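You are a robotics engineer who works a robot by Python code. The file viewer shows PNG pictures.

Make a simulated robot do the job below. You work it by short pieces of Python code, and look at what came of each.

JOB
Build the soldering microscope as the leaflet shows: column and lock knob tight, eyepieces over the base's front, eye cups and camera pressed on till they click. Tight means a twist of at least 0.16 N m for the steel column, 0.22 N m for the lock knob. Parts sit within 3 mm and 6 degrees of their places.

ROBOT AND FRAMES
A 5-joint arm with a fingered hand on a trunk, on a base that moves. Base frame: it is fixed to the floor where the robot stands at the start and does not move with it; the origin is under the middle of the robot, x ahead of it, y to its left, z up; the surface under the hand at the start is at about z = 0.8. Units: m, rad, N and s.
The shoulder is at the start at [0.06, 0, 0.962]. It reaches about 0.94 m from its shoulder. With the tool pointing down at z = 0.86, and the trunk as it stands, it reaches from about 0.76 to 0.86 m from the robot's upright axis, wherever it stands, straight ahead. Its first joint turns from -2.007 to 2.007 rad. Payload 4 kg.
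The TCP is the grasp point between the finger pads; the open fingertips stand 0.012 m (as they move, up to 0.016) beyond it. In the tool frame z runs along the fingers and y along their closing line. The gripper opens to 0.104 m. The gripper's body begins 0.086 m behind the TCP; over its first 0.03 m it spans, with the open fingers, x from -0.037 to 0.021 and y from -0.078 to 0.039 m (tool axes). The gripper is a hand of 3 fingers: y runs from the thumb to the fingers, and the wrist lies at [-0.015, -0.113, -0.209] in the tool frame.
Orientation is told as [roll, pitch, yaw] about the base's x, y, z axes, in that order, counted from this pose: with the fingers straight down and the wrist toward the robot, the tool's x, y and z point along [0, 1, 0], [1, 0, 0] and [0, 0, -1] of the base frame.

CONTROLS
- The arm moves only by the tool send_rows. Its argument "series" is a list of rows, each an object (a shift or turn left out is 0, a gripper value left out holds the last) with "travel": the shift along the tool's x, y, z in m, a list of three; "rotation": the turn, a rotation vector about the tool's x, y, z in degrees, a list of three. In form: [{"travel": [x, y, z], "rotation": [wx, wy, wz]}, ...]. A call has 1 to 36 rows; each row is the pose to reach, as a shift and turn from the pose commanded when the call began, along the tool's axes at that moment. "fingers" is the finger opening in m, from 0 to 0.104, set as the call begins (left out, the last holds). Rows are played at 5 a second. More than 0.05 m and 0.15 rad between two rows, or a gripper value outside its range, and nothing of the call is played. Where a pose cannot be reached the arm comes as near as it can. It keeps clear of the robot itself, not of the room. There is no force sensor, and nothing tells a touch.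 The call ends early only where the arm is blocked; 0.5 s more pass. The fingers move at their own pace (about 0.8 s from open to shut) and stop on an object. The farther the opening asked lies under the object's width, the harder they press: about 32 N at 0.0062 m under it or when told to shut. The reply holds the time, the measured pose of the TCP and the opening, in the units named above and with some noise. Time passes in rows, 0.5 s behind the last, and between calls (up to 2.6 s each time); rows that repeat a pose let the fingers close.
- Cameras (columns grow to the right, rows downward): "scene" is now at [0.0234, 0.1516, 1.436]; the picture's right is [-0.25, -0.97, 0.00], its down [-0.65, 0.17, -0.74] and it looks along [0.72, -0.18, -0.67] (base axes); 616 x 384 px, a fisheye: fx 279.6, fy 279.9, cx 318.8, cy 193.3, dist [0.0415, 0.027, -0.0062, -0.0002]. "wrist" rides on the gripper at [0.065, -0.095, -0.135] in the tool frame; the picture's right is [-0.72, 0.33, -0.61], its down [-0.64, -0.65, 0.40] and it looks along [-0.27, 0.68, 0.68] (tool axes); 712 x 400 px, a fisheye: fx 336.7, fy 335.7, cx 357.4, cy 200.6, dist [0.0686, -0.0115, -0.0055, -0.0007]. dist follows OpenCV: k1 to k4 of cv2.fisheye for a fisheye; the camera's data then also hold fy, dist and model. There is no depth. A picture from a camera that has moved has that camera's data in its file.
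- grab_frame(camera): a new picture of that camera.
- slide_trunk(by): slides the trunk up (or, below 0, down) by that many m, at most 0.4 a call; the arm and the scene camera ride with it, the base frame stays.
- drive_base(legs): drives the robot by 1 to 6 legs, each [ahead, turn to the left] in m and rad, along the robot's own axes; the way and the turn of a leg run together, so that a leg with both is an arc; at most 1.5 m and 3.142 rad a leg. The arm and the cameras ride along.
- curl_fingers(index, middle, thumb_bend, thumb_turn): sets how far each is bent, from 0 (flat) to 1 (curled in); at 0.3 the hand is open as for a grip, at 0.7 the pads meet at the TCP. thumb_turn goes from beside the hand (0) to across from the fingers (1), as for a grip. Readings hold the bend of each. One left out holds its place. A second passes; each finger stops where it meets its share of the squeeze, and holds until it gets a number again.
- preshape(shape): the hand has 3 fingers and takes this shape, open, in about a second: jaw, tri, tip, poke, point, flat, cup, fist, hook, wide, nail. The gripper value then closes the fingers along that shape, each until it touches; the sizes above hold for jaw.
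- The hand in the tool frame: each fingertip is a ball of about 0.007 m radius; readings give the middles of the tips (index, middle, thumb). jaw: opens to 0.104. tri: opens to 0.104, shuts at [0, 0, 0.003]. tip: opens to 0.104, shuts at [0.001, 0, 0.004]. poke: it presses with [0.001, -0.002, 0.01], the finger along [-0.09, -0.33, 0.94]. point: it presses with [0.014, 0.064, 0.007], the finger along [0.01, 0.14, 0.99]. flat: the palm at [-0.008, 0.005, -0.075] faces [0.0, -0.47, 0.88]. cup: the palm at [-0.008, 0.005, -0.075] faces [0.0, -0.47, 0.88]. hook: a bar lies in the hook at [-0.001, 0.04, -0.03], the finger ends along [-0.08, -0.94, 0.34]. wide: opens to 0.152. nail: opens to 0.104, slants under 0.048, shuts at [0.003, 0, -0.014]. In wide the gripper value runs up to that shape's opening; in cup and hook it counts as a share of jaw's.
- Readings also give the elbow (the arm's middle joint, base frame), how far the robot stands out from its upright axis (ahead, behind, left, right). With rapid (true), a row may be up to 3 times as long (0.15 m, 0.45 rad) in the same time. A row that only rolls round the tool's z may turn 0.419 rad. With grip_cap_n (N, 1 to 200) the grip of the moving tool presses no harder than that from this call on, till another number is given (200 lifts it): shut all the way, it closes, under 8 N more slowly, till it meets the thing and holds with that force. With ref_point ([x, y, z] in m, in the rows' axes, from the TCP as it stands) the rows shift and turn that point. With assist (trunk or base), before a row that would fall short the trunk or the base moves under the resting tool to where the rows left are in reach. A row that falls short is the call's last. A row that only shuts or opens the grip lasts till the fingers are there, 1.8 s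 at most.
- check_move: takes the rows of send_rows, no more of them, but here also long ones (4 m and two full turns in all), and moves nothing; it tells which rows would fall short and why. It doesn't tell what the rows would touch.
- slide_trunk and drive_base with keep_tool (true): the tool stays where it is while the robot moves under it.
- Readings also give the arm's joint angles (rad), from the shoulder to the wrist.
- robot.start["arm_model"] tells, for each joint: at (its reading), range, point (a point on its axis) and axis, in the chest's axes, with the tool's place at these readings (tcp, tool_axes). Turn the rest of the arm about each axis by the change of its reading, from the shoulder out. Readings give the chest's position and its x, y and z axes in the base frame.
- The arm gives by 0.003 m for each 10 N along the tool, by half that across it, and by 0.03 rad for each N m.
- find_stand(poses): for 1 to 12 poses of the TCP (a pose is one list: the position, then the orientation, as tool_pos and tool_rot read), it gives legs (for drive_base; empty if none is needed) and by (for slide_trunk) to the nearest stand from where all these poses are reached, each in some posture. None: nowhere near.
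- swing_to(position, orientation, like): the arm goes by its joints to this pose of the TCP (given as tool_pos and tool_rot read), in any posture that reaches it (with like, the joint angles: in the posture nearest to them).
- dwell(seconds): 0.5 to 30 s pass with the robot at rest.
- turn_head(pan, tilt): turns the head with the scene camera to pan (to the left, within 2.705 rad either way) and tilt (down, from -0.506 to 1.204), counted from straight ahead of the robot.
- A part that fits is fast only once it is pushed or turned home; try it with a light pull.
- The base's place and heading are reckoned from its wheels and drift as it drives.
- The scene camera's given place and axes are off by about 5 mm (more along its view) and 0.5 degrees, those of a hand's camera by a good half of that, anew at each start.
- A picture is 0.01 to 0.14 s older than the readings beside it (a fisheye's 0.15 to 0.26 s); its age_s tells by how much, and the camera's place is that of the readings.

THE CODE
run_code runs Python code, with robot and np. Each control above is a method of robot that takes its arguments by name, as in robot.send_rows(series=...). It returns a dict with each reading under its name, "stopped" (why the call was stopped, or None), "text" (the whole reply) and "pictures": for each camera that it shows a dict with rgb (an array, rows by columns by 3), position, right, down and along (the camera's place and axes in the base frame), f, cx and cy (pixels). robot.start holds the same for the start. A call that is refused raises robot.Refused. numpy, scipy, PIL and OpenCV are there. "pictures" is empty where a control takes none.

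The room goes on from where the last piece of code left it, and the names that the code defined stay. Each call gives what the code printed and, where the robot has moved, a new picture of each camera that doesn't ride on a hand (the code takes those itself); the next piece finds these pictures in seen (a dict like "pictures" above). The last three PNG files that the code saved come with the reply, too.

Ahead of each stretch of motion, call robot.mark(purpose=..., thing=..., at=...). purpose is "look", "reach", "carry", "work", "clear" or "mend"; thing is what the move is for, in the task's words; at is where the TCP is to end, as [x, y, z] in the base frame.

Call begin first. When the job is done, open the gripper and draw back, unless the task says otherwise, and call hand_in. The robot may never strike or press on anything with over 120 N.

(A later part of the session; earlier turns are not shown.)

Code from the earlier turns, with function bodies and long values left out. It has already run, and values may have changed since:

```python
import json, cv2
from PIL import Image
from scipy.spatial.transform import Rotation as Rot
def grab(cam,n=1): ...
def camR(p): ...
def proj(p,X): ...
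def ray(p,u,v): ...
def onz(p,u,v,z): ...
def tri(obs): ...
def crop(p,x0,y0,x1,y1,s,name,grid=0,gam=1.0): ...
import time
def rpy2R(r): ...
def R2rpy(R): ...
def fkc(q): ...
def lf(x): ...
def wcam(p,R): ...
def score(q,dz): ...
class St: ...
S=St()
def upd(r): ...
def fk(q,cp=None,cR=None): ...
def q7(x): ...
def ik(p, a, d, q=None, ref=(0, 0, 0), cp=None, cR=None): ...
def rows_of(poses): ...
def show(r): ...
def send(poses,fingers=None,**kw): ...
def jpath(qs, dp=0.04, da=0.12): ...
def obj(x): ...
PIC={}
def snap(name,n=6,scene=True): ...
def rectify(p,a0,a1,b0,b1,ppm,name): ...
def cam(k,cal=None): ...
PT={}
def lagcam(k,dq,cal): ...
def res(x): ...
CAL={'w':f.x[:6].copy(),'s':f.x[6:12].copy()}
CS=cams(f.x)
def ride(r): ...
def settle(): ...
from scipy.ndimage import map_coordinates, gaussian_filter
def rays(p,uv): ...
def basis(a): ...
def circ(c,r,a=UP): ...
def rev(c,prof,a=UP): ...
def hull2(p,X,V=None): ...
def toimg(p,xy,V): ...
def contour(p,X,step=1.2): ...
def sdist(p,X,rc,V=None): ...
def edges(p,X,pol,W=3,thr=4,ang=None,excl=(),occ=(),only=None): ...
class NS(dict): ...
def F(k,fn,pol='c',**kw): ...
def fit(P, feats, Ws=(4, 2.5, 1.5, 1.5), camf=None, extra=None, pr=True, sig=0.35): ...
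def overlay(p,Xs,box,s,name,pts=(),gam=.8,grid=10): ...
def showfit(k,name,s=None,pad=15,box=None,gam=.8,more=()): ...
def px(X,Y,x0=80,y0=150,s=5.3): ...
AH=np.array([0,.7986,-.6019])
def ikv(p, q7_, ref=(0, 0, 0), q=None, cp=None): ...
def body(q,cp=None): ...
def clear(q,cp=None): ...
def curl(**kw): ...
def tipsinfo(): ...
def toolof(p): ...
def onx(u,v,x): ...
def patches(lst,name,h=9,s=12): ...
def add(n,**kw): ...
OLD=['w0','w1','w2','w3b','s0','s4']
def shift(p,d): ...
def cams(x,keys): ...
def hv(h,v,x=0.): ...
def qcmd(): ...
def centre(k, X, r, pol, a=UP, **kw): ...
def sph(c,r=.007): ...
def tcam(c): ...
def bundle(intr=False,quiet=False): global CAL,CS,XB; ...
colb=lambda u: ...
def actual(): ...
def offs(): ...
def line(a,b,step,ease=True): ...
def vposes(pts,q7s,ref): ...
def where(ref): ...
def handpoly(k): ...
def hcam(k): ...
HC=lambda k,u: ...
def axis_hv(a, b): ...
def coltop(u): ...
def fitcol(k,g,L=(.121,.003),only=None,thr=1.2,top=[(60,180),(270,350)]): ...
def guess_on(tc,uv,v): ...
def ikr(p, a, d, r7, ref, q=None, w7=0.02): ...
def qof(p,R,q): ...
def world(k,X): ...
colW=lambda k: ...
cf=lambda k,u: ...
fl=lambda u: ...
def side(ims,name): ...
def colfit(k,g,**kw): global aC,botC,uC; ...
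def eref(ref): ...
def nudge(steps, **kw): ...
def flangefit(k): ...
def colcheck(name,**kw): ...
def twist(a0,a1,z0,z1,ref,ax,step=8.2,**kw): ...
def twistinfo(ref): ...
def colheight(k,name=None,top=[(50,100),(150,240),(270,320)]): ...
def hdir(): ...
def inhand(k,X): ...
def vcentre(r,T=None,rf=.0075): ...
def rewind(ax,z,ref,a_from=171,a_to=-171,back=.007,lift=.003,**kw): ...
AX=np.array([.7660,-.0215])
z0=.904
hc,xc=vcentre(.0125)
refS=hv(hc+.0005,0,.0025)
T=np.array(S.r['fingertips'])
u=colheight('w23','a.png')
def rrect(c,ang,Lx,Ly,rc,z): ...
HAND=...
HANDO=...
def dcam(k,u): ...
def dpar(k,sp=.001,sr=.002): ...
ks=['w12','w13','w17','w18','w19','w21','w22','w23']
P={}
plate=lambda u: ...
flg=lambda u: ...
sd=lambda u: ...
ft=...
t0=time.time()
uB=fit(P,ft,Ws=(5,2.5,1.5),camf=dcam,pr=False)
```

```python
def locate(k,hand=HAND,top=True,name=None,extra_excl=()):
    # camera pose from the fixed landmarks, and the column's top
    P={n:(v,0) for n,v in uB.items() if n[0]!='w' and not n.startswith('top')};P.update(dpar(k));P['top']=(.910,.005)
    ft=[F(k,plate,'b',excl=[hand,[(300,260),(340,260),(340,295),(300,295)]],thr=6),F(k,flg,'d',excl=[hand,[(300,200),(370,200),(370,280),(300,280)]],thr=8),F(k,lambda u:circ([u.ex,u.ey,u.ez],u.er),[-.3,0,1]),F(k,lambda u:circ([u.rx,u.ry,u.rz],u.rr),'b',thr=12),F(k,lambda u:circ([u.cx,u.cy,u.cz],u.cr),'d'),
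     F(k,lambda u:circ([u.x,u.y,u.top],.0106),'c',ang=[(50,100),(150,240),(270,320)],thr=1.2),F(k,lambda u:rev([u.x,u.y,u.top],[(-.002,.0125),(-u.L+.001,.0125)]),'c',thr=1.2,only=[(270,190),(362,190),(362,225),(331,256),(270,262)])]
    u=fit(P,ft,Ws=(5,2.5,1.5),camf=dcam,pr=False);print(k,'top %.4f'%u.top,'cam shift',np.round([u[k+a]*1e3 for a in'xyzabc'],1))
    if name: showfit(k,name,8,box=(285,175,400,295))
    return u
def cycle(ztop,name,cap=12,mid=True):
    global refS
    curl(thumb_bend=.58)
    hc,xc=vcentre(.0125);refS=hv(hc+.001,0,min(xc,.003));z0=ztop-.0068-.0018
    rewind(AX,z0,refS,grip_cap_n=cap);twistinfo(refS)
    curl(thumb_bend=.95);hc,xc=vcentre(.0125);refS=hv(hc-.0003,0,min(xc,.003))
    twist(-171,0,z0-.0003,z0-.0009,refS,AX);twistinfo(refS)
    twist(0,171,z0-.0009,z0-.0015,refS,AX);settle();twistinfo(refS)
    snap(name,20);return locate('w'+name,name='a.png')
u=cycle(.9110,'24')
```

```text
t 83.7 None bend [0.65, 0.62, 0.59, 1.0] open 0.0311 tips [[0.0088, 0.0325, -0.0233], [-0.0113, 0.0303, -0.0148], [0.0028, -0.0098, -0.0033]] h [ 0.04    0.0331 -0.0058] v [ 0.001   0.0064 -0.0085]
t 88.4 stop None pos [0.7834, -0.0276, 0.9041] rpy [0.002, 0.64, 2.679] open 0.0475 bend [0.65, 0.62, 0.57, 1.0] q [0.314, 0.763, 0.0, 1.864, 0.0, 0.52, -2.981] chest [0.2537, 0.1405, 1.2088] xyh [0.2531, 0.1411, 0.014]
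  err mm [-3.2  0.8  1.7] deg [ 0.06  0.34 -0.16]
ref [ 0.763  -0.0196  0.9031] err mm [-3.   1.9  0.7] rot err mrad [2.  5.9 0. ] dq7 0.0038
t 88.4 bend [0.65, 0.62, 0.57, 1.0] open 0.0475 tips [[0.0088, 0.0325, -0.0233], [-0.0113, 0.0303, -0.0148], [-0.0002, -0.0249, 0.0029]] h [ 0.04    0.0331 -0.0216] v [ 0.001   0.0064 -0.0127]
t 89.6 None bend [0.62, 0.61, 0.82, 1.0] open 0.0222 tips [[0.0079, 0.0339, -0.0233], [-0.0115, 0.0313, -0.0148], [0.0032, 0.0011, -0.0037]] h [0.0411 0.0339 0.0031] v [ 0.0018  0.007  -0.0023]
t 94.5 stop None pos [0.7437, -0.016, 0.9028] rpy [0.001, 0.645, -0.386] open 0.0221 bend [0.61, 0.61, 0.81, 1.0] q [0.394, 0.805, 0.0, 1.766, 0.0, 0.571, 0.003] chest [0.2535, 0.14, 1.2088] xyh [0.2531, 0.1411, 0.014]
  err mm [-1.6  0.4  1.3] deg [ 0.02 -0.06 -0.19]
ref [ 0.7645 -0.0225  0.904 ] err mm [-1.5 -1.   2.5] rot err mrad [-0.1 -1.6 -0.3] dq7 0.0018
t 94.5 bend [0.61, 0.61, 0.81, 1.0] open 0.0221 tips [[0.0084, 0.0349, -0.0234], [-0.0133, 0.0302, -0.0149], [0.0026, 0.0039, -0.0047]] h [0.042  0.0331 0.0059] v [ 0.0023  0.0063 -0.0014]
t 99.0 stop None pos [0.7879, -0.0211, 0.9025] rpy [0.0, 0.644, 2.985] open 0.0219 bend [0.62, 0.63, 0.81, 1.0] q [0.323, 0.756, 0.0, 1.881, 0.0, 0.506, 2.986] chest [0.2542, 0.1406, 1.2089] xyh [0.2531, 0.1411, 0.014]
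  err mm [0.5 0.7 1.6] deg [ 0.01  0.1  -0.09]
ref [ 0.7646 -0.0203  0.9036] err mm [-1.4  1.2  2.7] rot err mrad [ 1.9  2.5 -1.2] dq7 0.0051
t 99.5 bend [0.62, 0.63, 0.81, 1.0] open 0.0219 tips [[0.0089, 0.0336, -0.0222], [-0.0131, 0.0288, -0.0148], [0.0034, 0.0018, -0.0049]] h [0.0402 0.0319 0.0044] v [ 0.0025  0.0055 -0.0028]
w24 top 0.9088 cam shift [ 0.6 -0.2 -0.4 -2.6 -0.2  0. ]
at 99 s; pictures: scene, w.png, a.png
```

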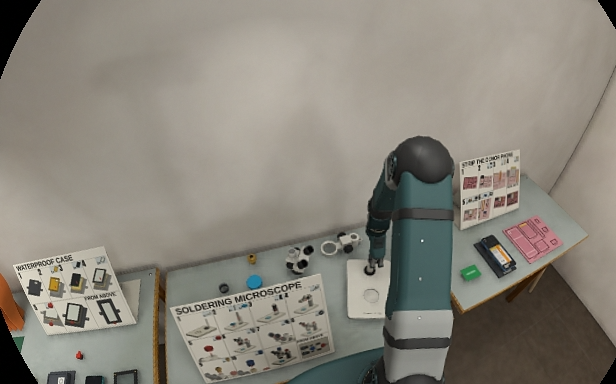

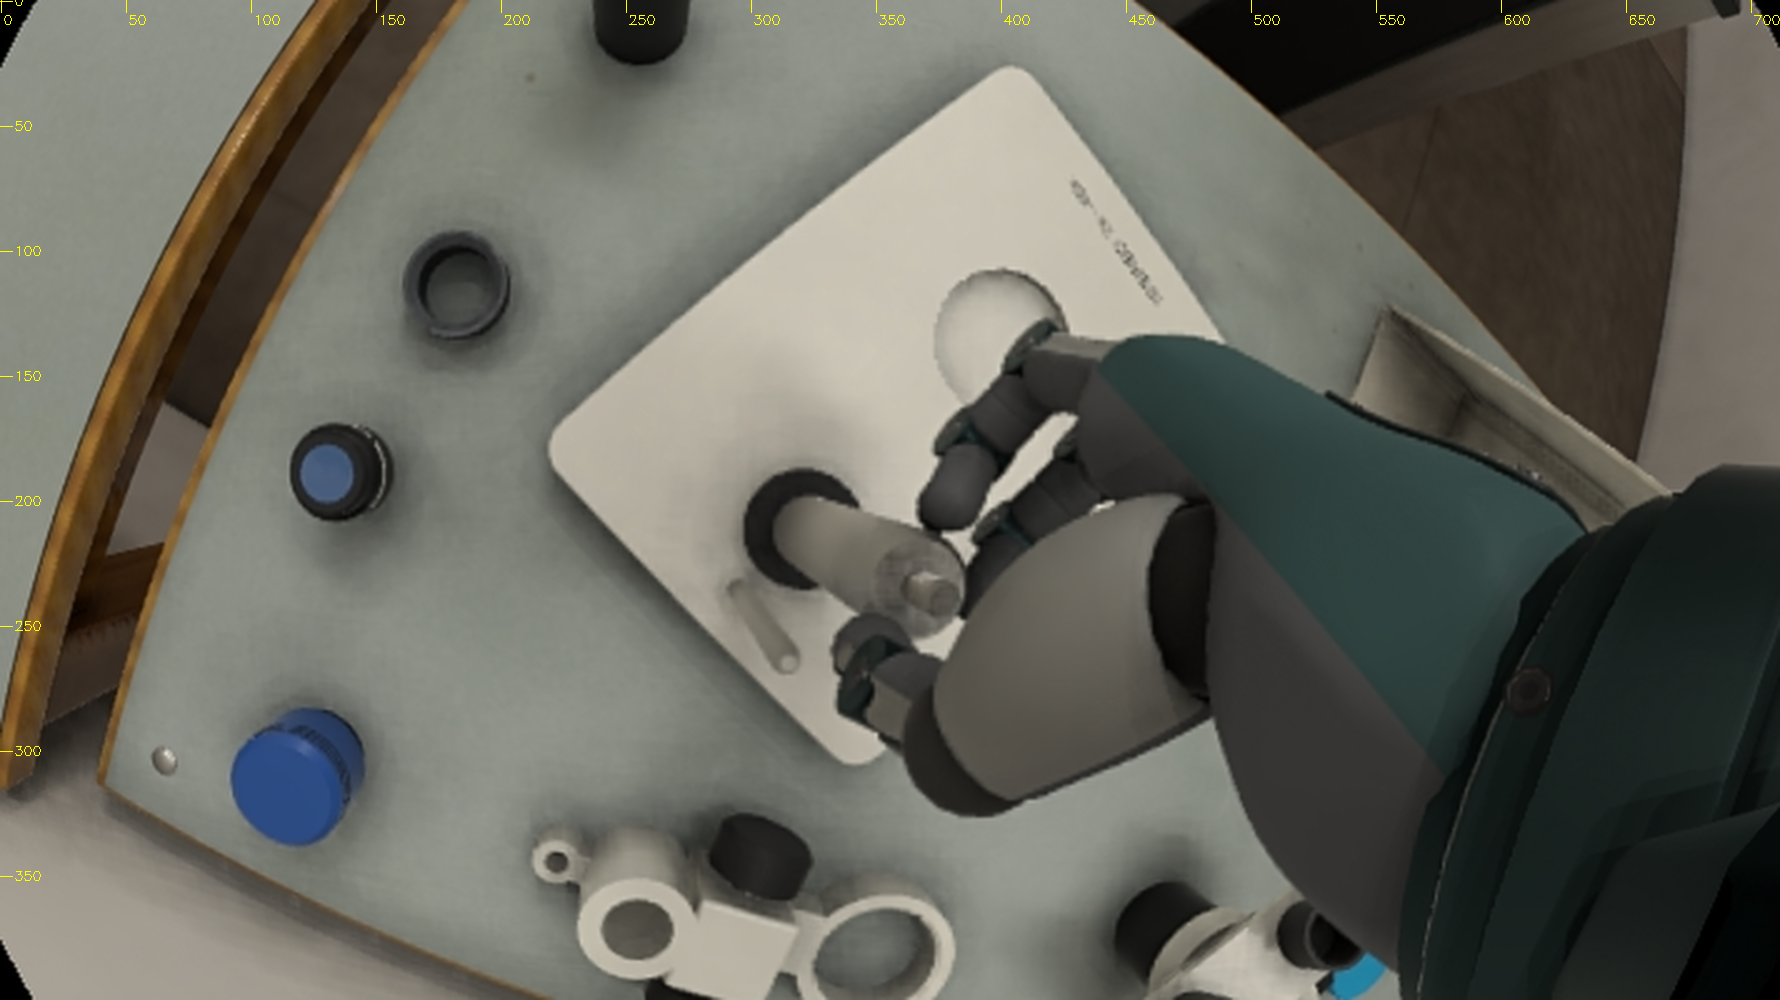

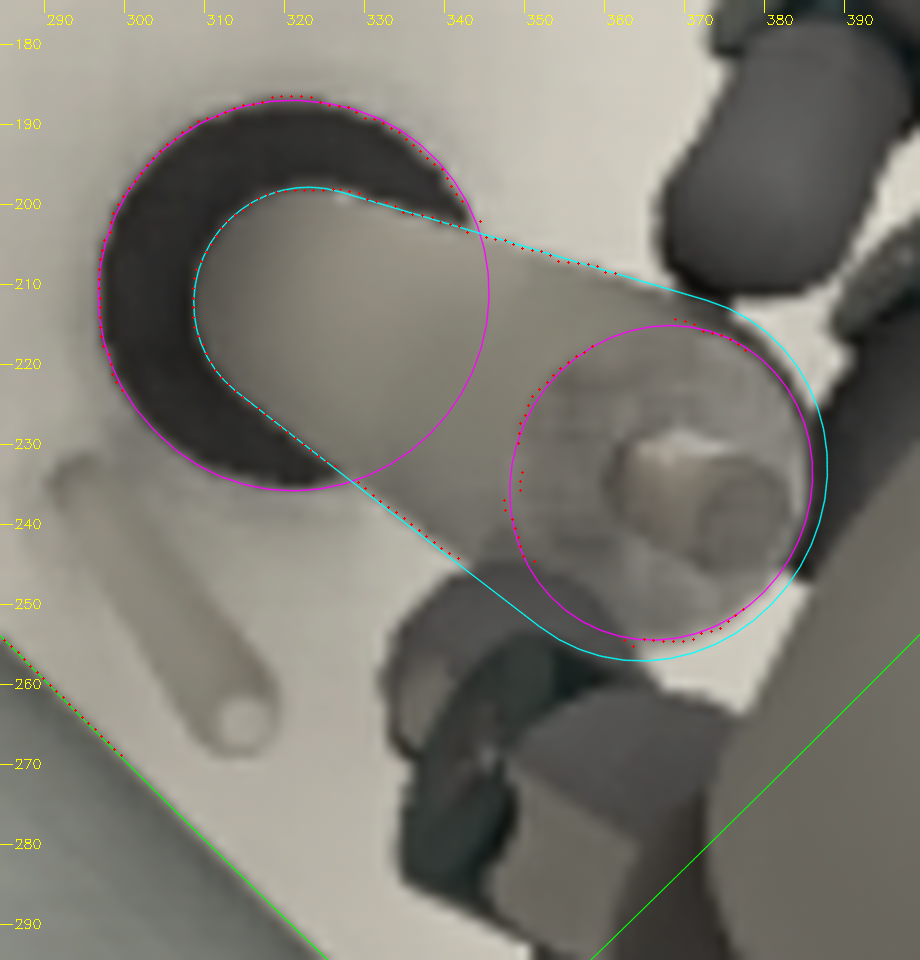

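```python
curl(thumb_bend=.58)
hc,xc=vcentre(.0125);print(hc,xc);refS=hv(hc+.0015,0,.0035);z0=.9092-.0068-.0016
rewind(AX+[.0007,-.0003],z0,refS,grip_cap_n=18);twistinfo(refS)
curl(thumb_bend=.95);hc,xc=vcentre(.0125);print(hc,xc);refS=hv(hc-.0003,0,.0035)
twist(-171,-110,z0,z0-.0003,refS,AX);settle();twistinfo(refS);snap('25',10);a=crop(PIC['w25'],290,130,430,300,5,None,10,gam=.7)
twist(-110,-45,z0-.0003,z0-.0006,refS,AX);settle();twistinfo(refS);snap('26',10);b=crop(PIC['w26'],290,130,430,300,5,None,10,gam=.7);side([a,b],'a.png')
```

```text
t 100.7 None bend [0.61, 0.64, 0.5, 1.0] open 0.052 tips [[0.0089, 0.0336, -0.0222], [-0.0131, 0.0287, -0.0154], [-0.0001, -0.0276, 0.0013]] h [ 0.0402  0.0322 -0.0228] v [ 0.0025  0.005  -0.0156]
0.020953273077657243 0.003445592851385971
t 105.2 stop None pos [0.7856, -0.026, 0.9019] rpy [0.002, 0.641, 2.68] open 0.0503 bend [0.61, 0.63, 0.54, 1.0] q [0.314, 0.768, 0.0, 1.859, 0.0, 0.518, -2.983] chest [0.2535, 0.1407, 1.2088] xyh [0.2531, 0.1411, 0.014]
  err mm [-2.8  2.6  1.1] deg [ 0.03  0.29 -0.14]
ref [ 0.7623 -0.0214  0.9022] err mm [-4.4  0.4  1.4] rot err mrad [-0.1  3.2 -0.3] dq7 0.0022
t 105.2 bend [0.61, 0.63, 0.54, 1.0] open 0.0503 tips [[0.0089, 0.0336, -0.0222], [-0.0137, 0.0286, -0.0154], [-0.0002, -0.0246, 0.0024]] h [ 0.0402  0.0321 -0.0211] v [ 0.0025  0.0049 -0.0129]
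t 106.4 None bend [0.59, 0.63, 0.8, 1.0] open 0.0222 tips [[0.0091, 0.0366, -0.0234], [-0.0137, 0.0286, -0.0154], [0.0027, 0.005, -0.0048]] h [0.0433 0.0321 0.0069] v [ 0.0033  0.0049 -0.0008]
0.02384627279060573 0.004513283707633923
t 108.4 stop None pos [0.7704, -0.0448, 0.9047] rpy [0.003, 0.646, 1.608] open 0.0223 bend [0.58, 0.63, 0.79, 1.0] q [0.321, 0.808, 0.0, 1.761, 0.0, 0.572, -1.92] chest [0.254, 0.1403, 1.2088] xyh [0.2531, 0.1411, 0.014]
  err mm [-0.   0.1  4.2] deg [-0.02  0.14 -0.21]
ref [ 0.7643 -0.022   0.9043] err mm [-1.7 -0.5  3.8] rot err mrad [-0.7  1.2 -1. ] dq7 0.0013
t 108.9 bend [0.58, 0.63, 0.79, 1.0] open 0.0223 tips [[0.0091, 0.0366, -0.0234], [-0.0137, 0.0286, -0.0154], [0.0035, 0.0044, -0.0072]] h [0.0433 0.0321 0.0078] v [ 0.0033  0.0049 -0.0031]
t 110.9 stop None pos [0.7455, -0.0358, 0.9037] rpy [-0.003, 0.643, 0.428] open 0.022 bend [0.57, 0.63, 0.79, 1.0] q [0.368, 0.819, 0.0, 1.737, 0.0, 0.581, -0.787] chest [0.2536, 0.1402, 1.2088] xyh [0.2531, 0.1411, 0.014]
  err mm [-0.6 -1.3  3.5] deg [-0.06 -0.21 -0.01]
ref [ 0.765  -0.0224  0.9048] err mm [-1.  -0.9  4.6] rot err mrad [-0.9 -5.4  0.9] dq7 -0.0022
t 111.4 bend [0.57, 0.63, 0.79, 1.0] open 0.0218 tips [[0.0094, 0.0383, -0.0235], [-0.0137, 0.0286, -0.0154], [0.0035, 0.0063, -0.0059]] h [0.0447 0.0321 0.0086] v [ 0.0043  0.0049 -0.0009]
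at 111 s; pictures: scene, w.png, a.png
```

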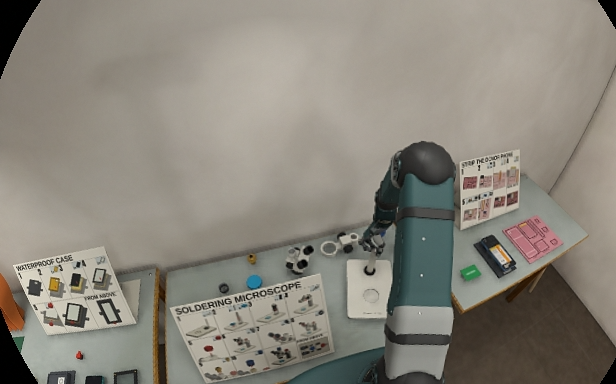

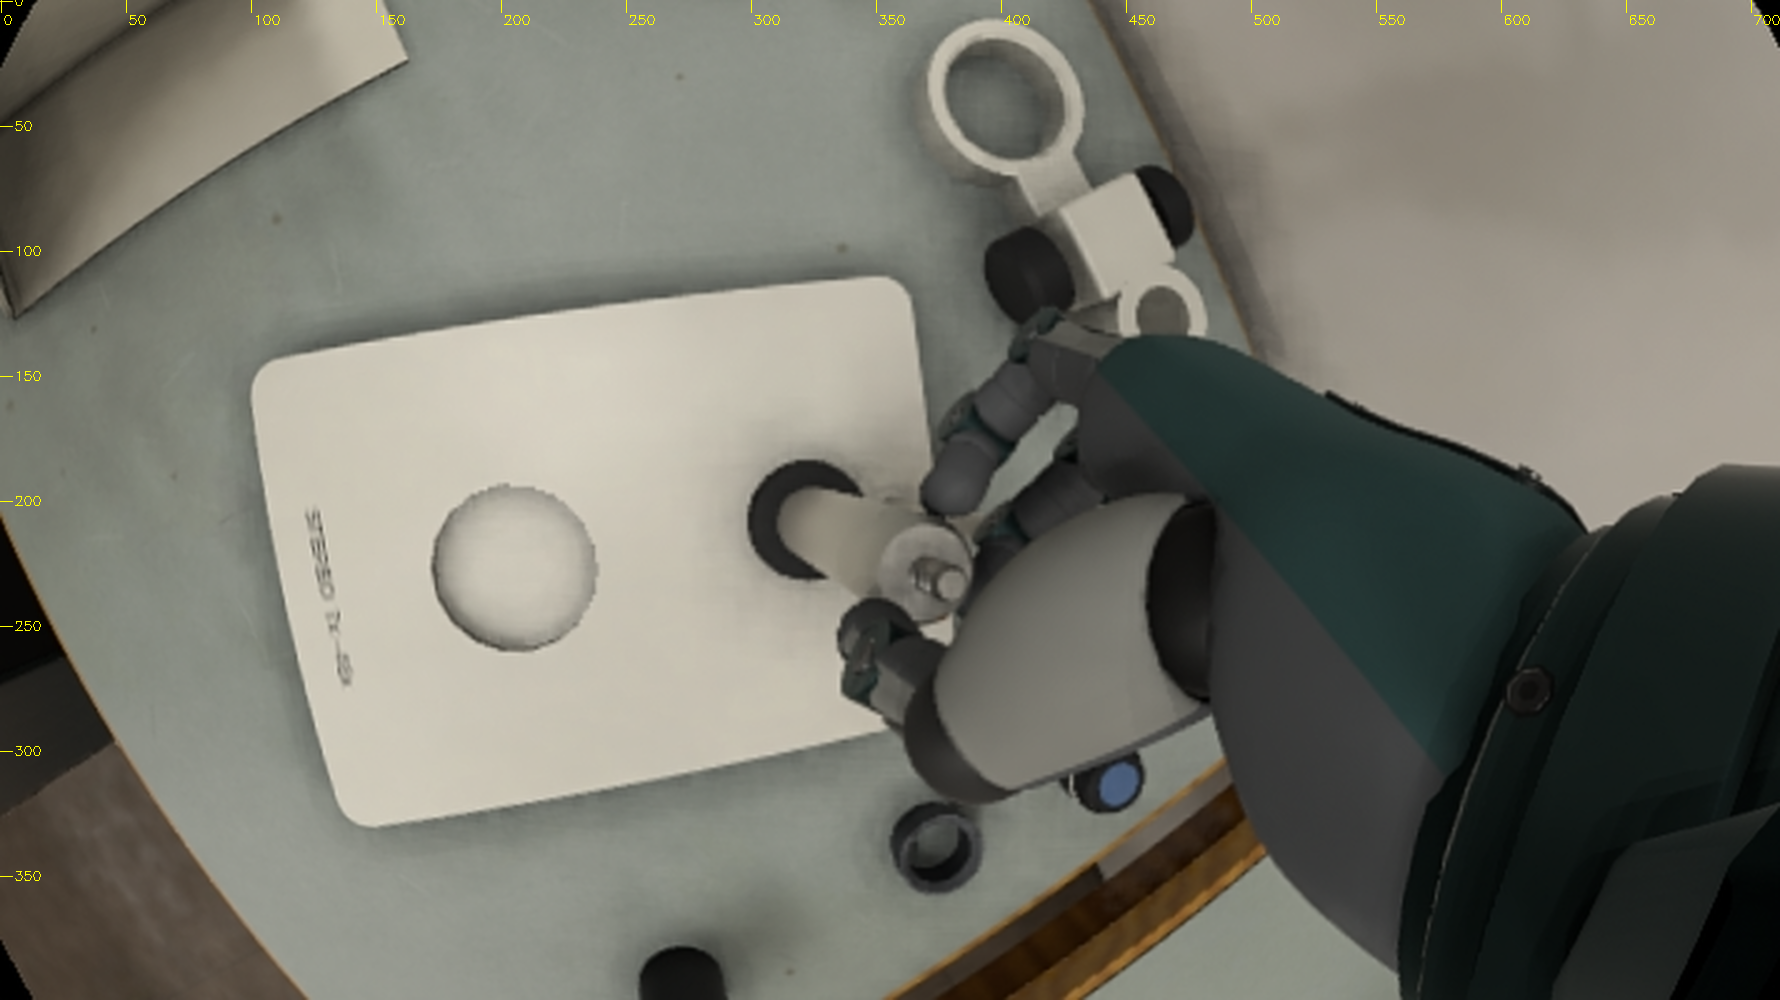

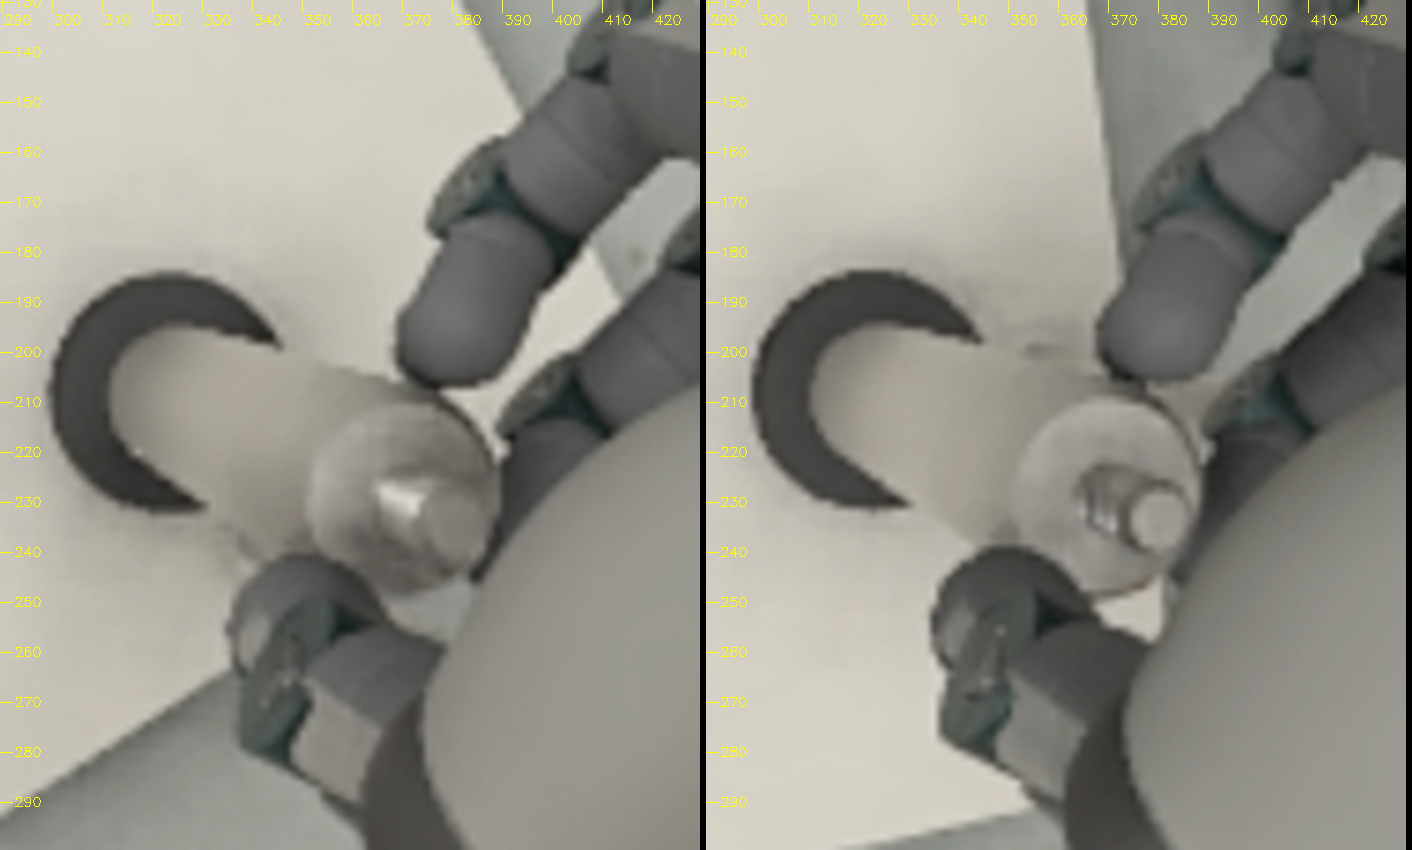

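```python
for k in('w25','w26'):u=locate(k);print(inhand(k,[u.x,u.y,u.top]))
refS=hv(.0245,0,.0035);z1=z0+.0003
twist(-45,60,z1,z1-.0003,refS,AX);settle();twistinfo(refS);snap('27',10);a=crop(PIC['w27'],290,130,430,300,5,None,10,gam=.7)
T=np.array(S.r['fingertips'])
if T[2,0]>.0005:
    twist(60,171,z1-.0003,z1-.0006,refS,AX);settle();twistinfo(refS);snap('28',20);b=crop(PIC['w28'],290,130,430,300,5,None,10,gam=.7);side([a,b],'a.png');u=locate('w28');print(inhand('w28',[u.x,u.y,u.top]))
else: side([a],'a.png')
```

```text
w25 top 0.9075 cam shift [ 1.1 -0.5 -0.9  0.3  0.8  0.6]
[ 0.024  -0.0033  0.0028]
w26 top 0.9078 cam shift [-0.5 -0.5 -1.   1.2  2.5  0.3]
[ 0.0239 -0.003   0.0043]
t 114.4 stop None pos [0.7567, 0.0035, 0.9027] rpy [0.006, 0.642, -1.425] open 0.0213 bend [0.56, 0.63, 0.79, 1.0] q [0.396, 0.761, 0.0, 1.868, 0.0, 0.508, 1.045] chest [0.252, 0.1414, 1.2091] xyh [0.2531, 0.1411, 0.014]
  err mm [-2.4  1.2  1.9] deg [-0.18 -0.31  0.12]
ref [ 0.7638 -0.0206  0.9022] err mm [-2.2  0.9  1.4] rot err mrad [-0.9 -4.3  1.8] dq7 0.0003
t 114.9 bend [0.56, 0.63, 0.79, 1.0] open 0.0213 tips [[0.0085, 0.0391, -0.0236], [-0.0137, 0.0286, -0.0154], [0.0039, 0.0068, -0.0066]] h [0.0454 0.0321 0.0094] v [ 0.0047  0.0049 -0.0012]
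t 118.0 stop None pos [0.7912, -0.021, 0.9037] rpy [0.0, 0.641, 2.986] open 0.0212 bend [0.56, 0.63, 0.79, 1.0] q [0.321, 0.763, 0.0, 1.862, 0.0, 0.522, 2.988] chest [0.2525, 0.1411, 1.209] xyh [0.2531, 0.1411, 0.014]
  err mm [0.5 0.8 3.2] deg [ 0.04  0.27 -0.09]
ref [ 0.7658 -0.0206  0.9046] err mm [-0.2  0.9  4.1] rot err mrad [ 0.5  4.1 -0.2] dq7 0.0039
t 118.5 bend [0.56, 0.63, 0.79, 1.0] open 0.0212 tips [[0.0093, 0.0379, -0.0227], [-0.0137, 0.0286, -0.0154], [0.0036, 0.0068, -0.0067]] h [0.0439 0.0321 0.0095] v [ 0.0047  0.0049 -0.0013]
w28 top 0.9078 cam shift [ 0.2  0.1 -1.1 -1.1  1.2  0.2]
[ 0.0251 -0.0031  0.0046]
at 119 s; pictures: scene, w.png, a.png
```

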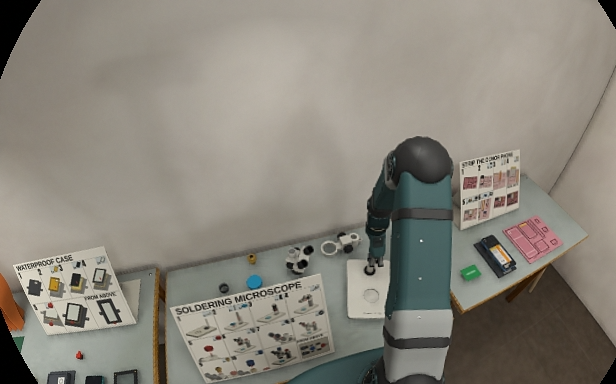

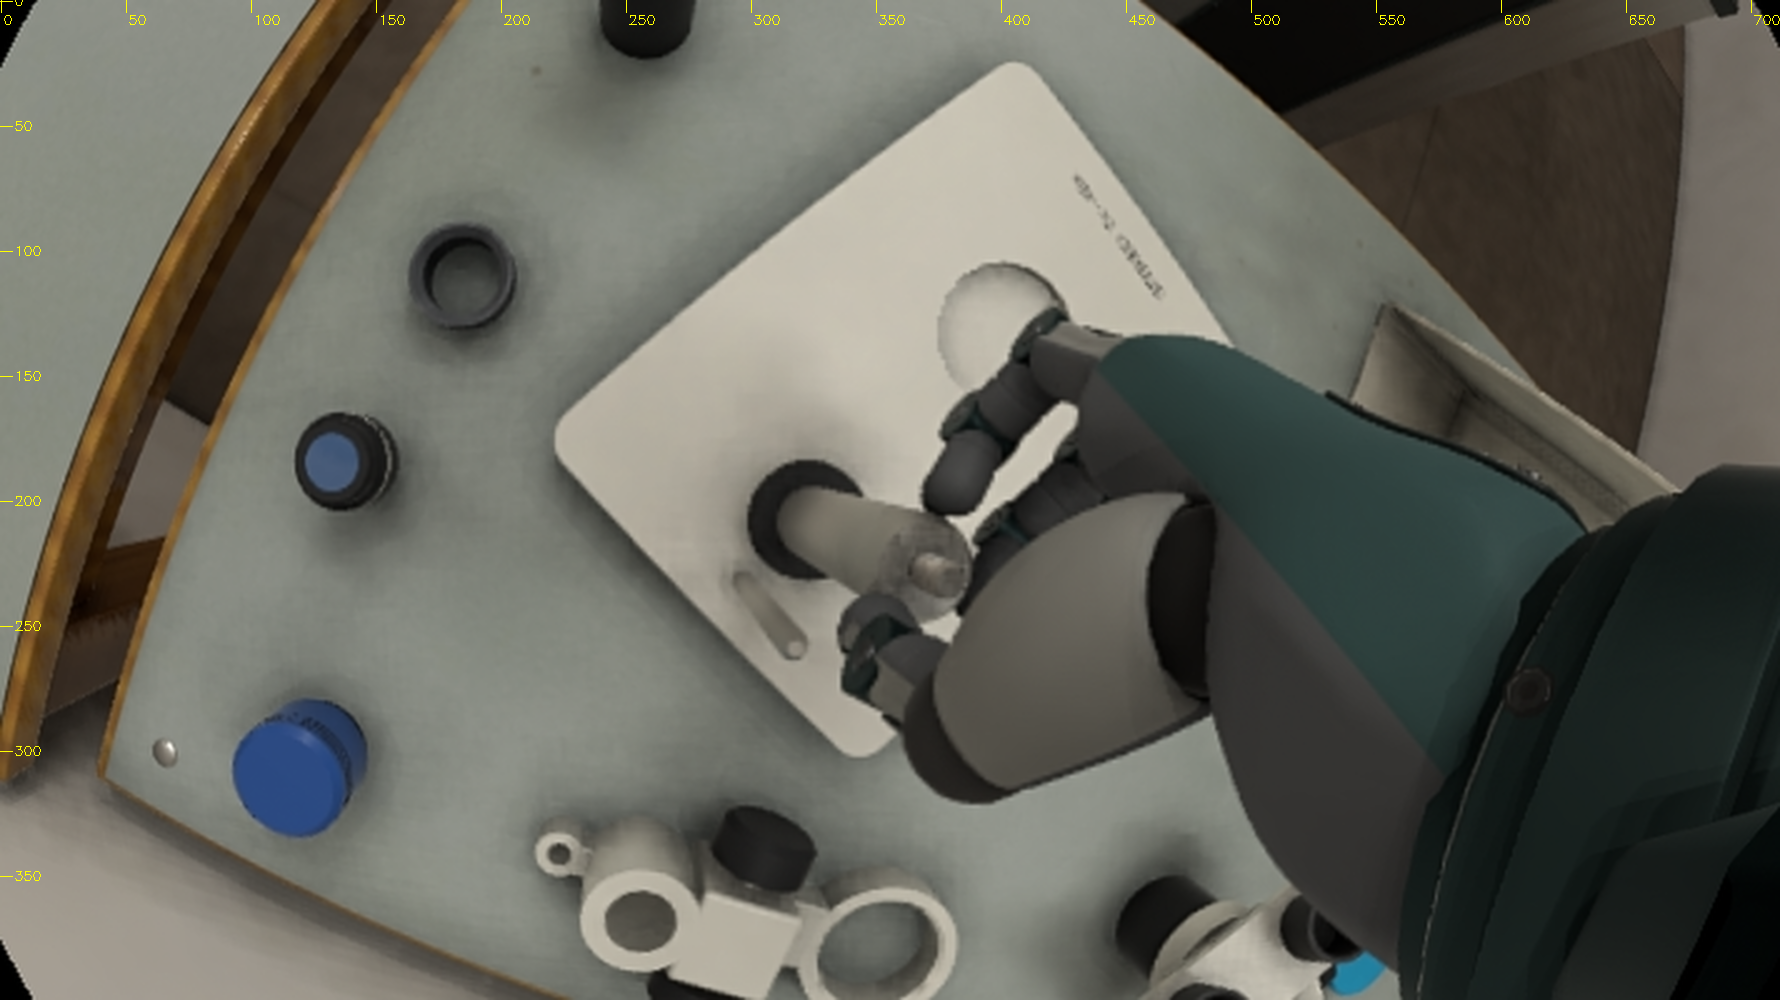

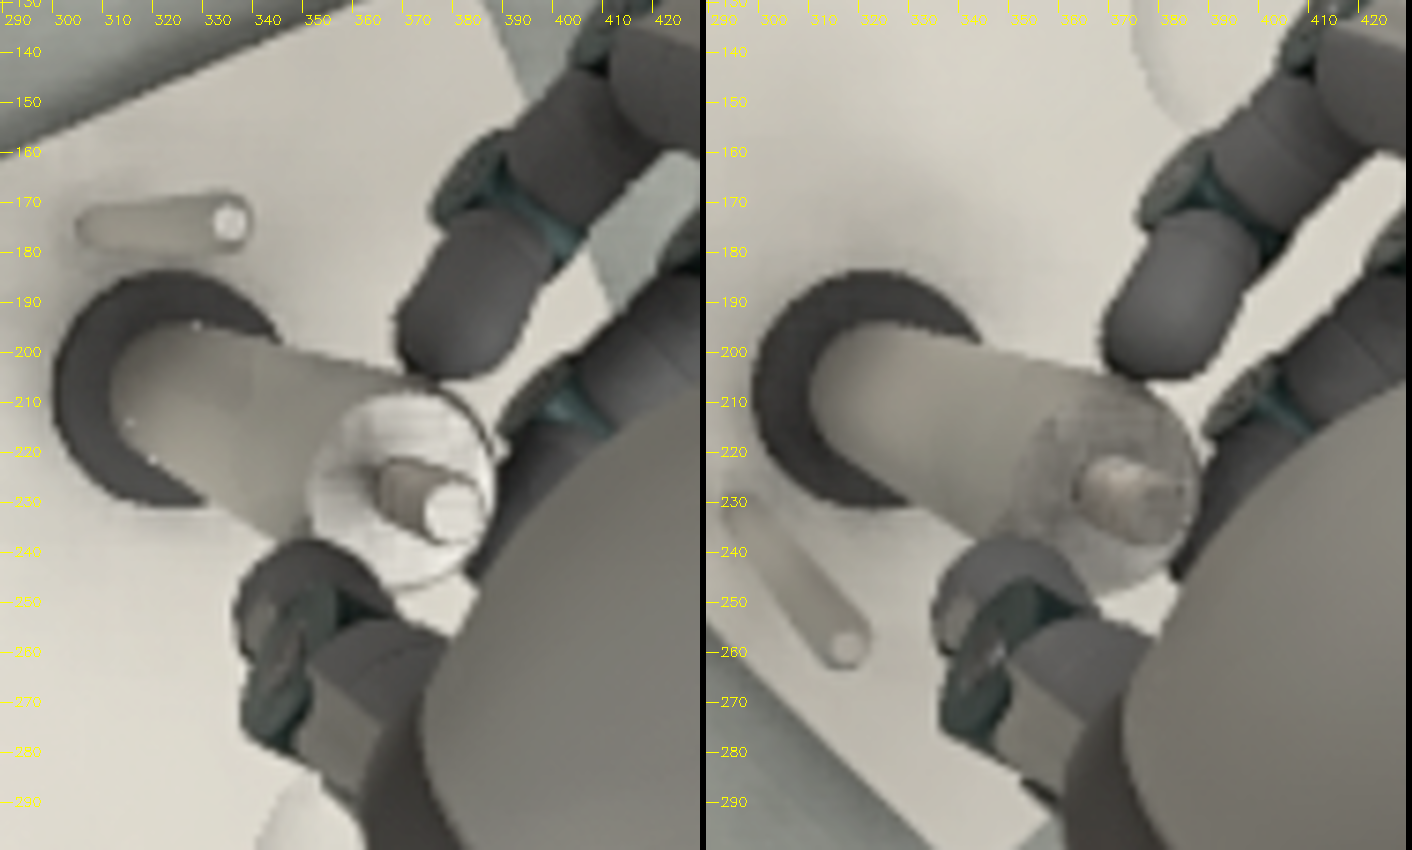

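```python
PIC['w28']['rgb']=grab('wrist',40)['rgb']
def topface(k,z,n=330,R=.0135):
    u=colheight(k);g=np.linspace(-R,R,n);A,B=np.meshgrid(g,-g);X=np.c_[u.x+A.ravel(),u.y+B.ravel(),np.full(n*n,u.z)]
    uv=proj(cam(k),X).astype(np.float32).reshape(n,n,2);im=cv2.remap(PIC[k]['rgb'],uv[...,0],uv[...,1],cv2.INTER_CUBIC).astype(float).mean(2)
    m=(np.hypot(A,B)<.0098);hp=im-gaussian_filter(im*m,25)/np.maximum(gaussian_filter(m*1.,25),1e-3)
    o=np.clip(128+hp*9,0,255).astype(np.uint8);o=np.dstack([o]*3);cv2.putText(o,k,(5,20),0,.6,(0,255,0),1);return o
ims=[topface(k,0) for k in('w17','w18','w19','w21','w22','w23','w24','w25','w26','w27','w28')];ims.append(ims[0]*0)
Image.fromarray(np.vstack([np.hstack(ims[i:i+4]) for i in(0,4,8)])).save('a.png')
```

```text
w17 axis 0.7650 -0.0214 top 0.9137 foot gap 7.1
w18 axis 0.7659 -0.0212 top 0.9123 foot gap 6.8
w19 axis 0.7653 -0.0222 top 0.9124 foot gap 5.7
w21 axis 0.7632 -0.0221 top 0.9128 foot gap 6.2
w22 axis 0.7652 -0.0218 top 0.9151 foot gap 6.2
w23 axis 0.7653 -0.0215 top 0.9116 foot gap 5.6
w24 axis 0.7644 -0.0210 top 0.9094 foot gap 3.3
w25 axis 0.7639 -0.0212 top 0.9089 foot gap 3.2
w26 axis 0.7660 -0.0213 top 0.9088 foot gap 3.3
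w27 axis 0.7651 -0.0212 top 0.9072 foot gap 2.5
w28 axis 0.7651 -0.0218 top 0.9097 foot gap 3.3
at 119 s; pictures: a.png
```

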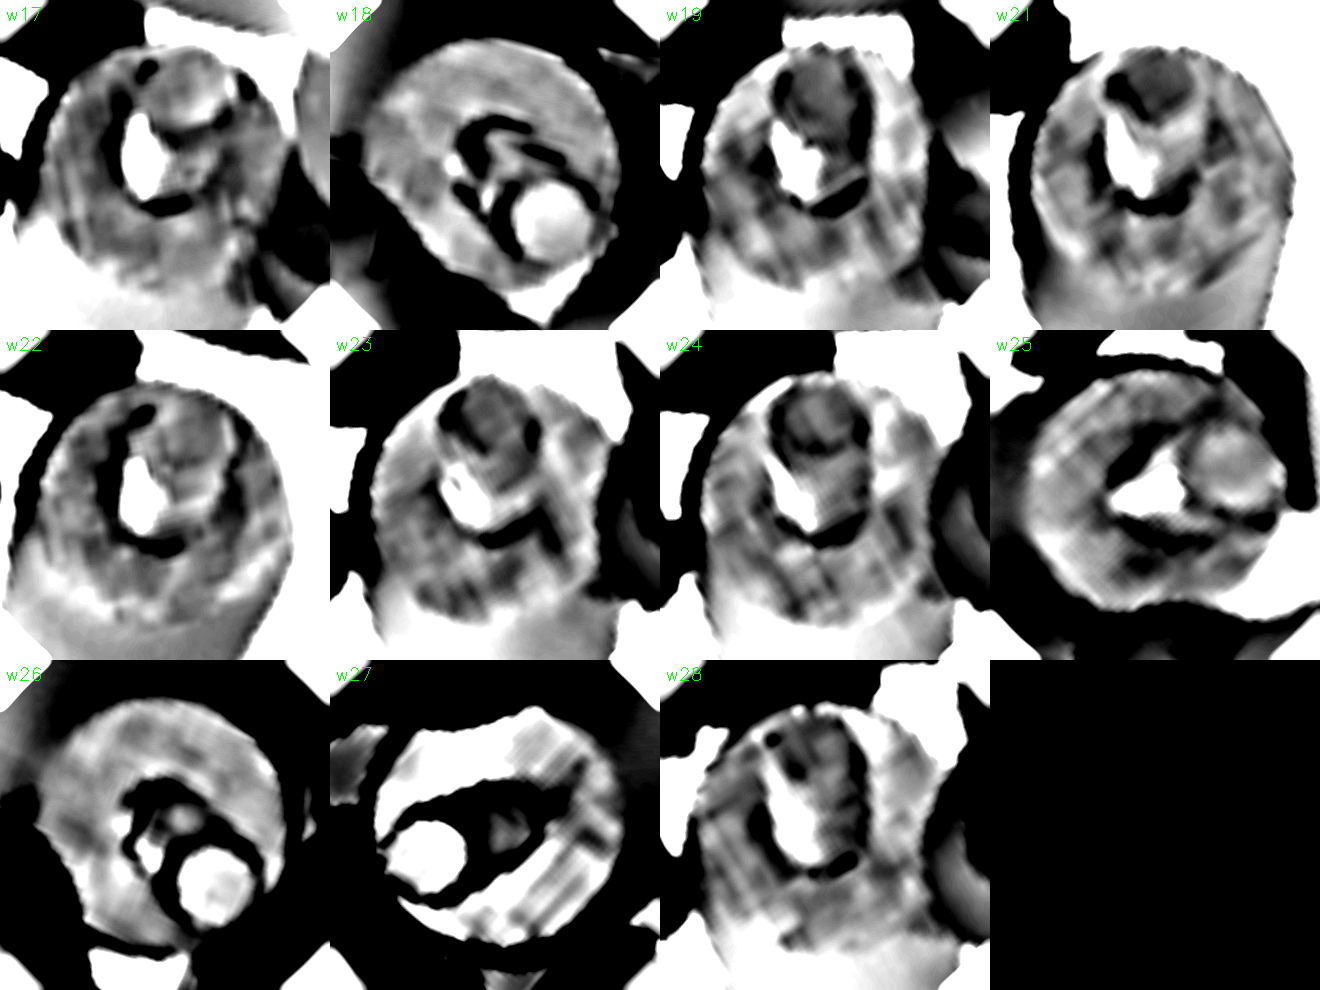

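```python
def shoulder(): return S.cp+S.cR@[.06,0,0]
def plane(p): s=shoulder();return np.arctan2(p[1]-s[1],p[0]-s[0])
def iky(p,phi,ref=(0,0,0),q=None,tilt=0):
    # closing line level, phi (rad) to the left of the arm's plane
    a=plane(p)+phi;q=(S.q if q is None else q).copy()
    q_,e=ik(p,[0,1,0],[np.cos(a)*np.cos(tilt),np.sin(a)*np.cos(tilt),-np.sin(tilt)],q,ref)
    if e>3e-4: print('iky short',e)
    return q_
CT=np.array([.7655,-.0216,.9078]);refJ=np.array([-.001,0,.004])
qg=np.array([.35,.7,0,1.6,0,.3,-.4]);qs_=iky(CT+[0,0,.045],np.radians(22),refJ,qg);print(qs_,np.degrees(R2rpy(fk(qs_)[1])),np.degrees(plane(CT)))
curl(thumb_bend=.6)
qa=ikv(np.r_[AX,.925],np.radians(160),refS-AH*.005);qb=ikv(np.r_[AX,.955],np.radians(90),refS-AH*.015)
robot.mark(purpose='reach',thing='steel column',at=(CT-[0,0,.008]).tolist())
send(jpath([qcmd(),qa,qb,qs_],dp=.03,da=.28),rapid=True,grip_cap_n=200)
upd(robot.preshape(shape='jaw'));tipsinfo();show(S.r)
w=snap('29',12);crop(w,200,150,420,330,7,'a.png',10,gam=.7);
```

```text
[ 0.3503  0.5321  0.      2.2697  0.     -0.3633 -0.4753] [-17.2095   0.       2.1611] -19.838934678079056
t 119.4 None bend [0.56, 0.63, 0.53, 1.0] open 0.0499 tips [[0.0093, 0.0379, -0.0227], [-0.013, 0.028, -0.0155], [0.0008, -0.0223, 0.0001]] h [ 0.0439  0.0317 -0.0179] v [ 0.0047  0.0045 -0.0133]
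t 122.7 stop None pos [0.7642, -0.0174, 0.9584] rpy [-0.297, 0.0, 0.037] open 0.0506 bend [0.56, 0.63, 0.59, 1.0] q [0.346, 0.525, 0.0, 2.278, 0.0, -0.363, -0.471] chest [0.2528, 0.1428, 1.2088] xyh [0.2531, 0.1411, 0.014]
  err mm [-1.3  0.8  2.3] deg [0.19 0.01 0.02]
t 123.6 bend [0.33, 0.3, 0.33, 0.97] open 0.0983 tips [[0.0062, 0.0538, 0.0034], [-0.0111, 0.0588, 0.0041], [0.0, -0.0587, 0.0017]] h [ 0.0409  0.0445 -0.0479] v [ 0.0351  0.0387 -0.034 ]
t 123.6 stop None pos [0.7642, -0.0173, 0.9582] rpy [-0.292, 0.002, 0.034] open 0.0983 bend [0.33, 0.3, 0.33, 0.97] q [0.346, 0.525, 0.0, 2.278, 0.0, -0.361, -0.468] chest [0.2528, 0.1428, 1.2088] xyh [0.2531, 0.1411, 0.014]
at 124 s; pictures: scene, w.png, a.png
```

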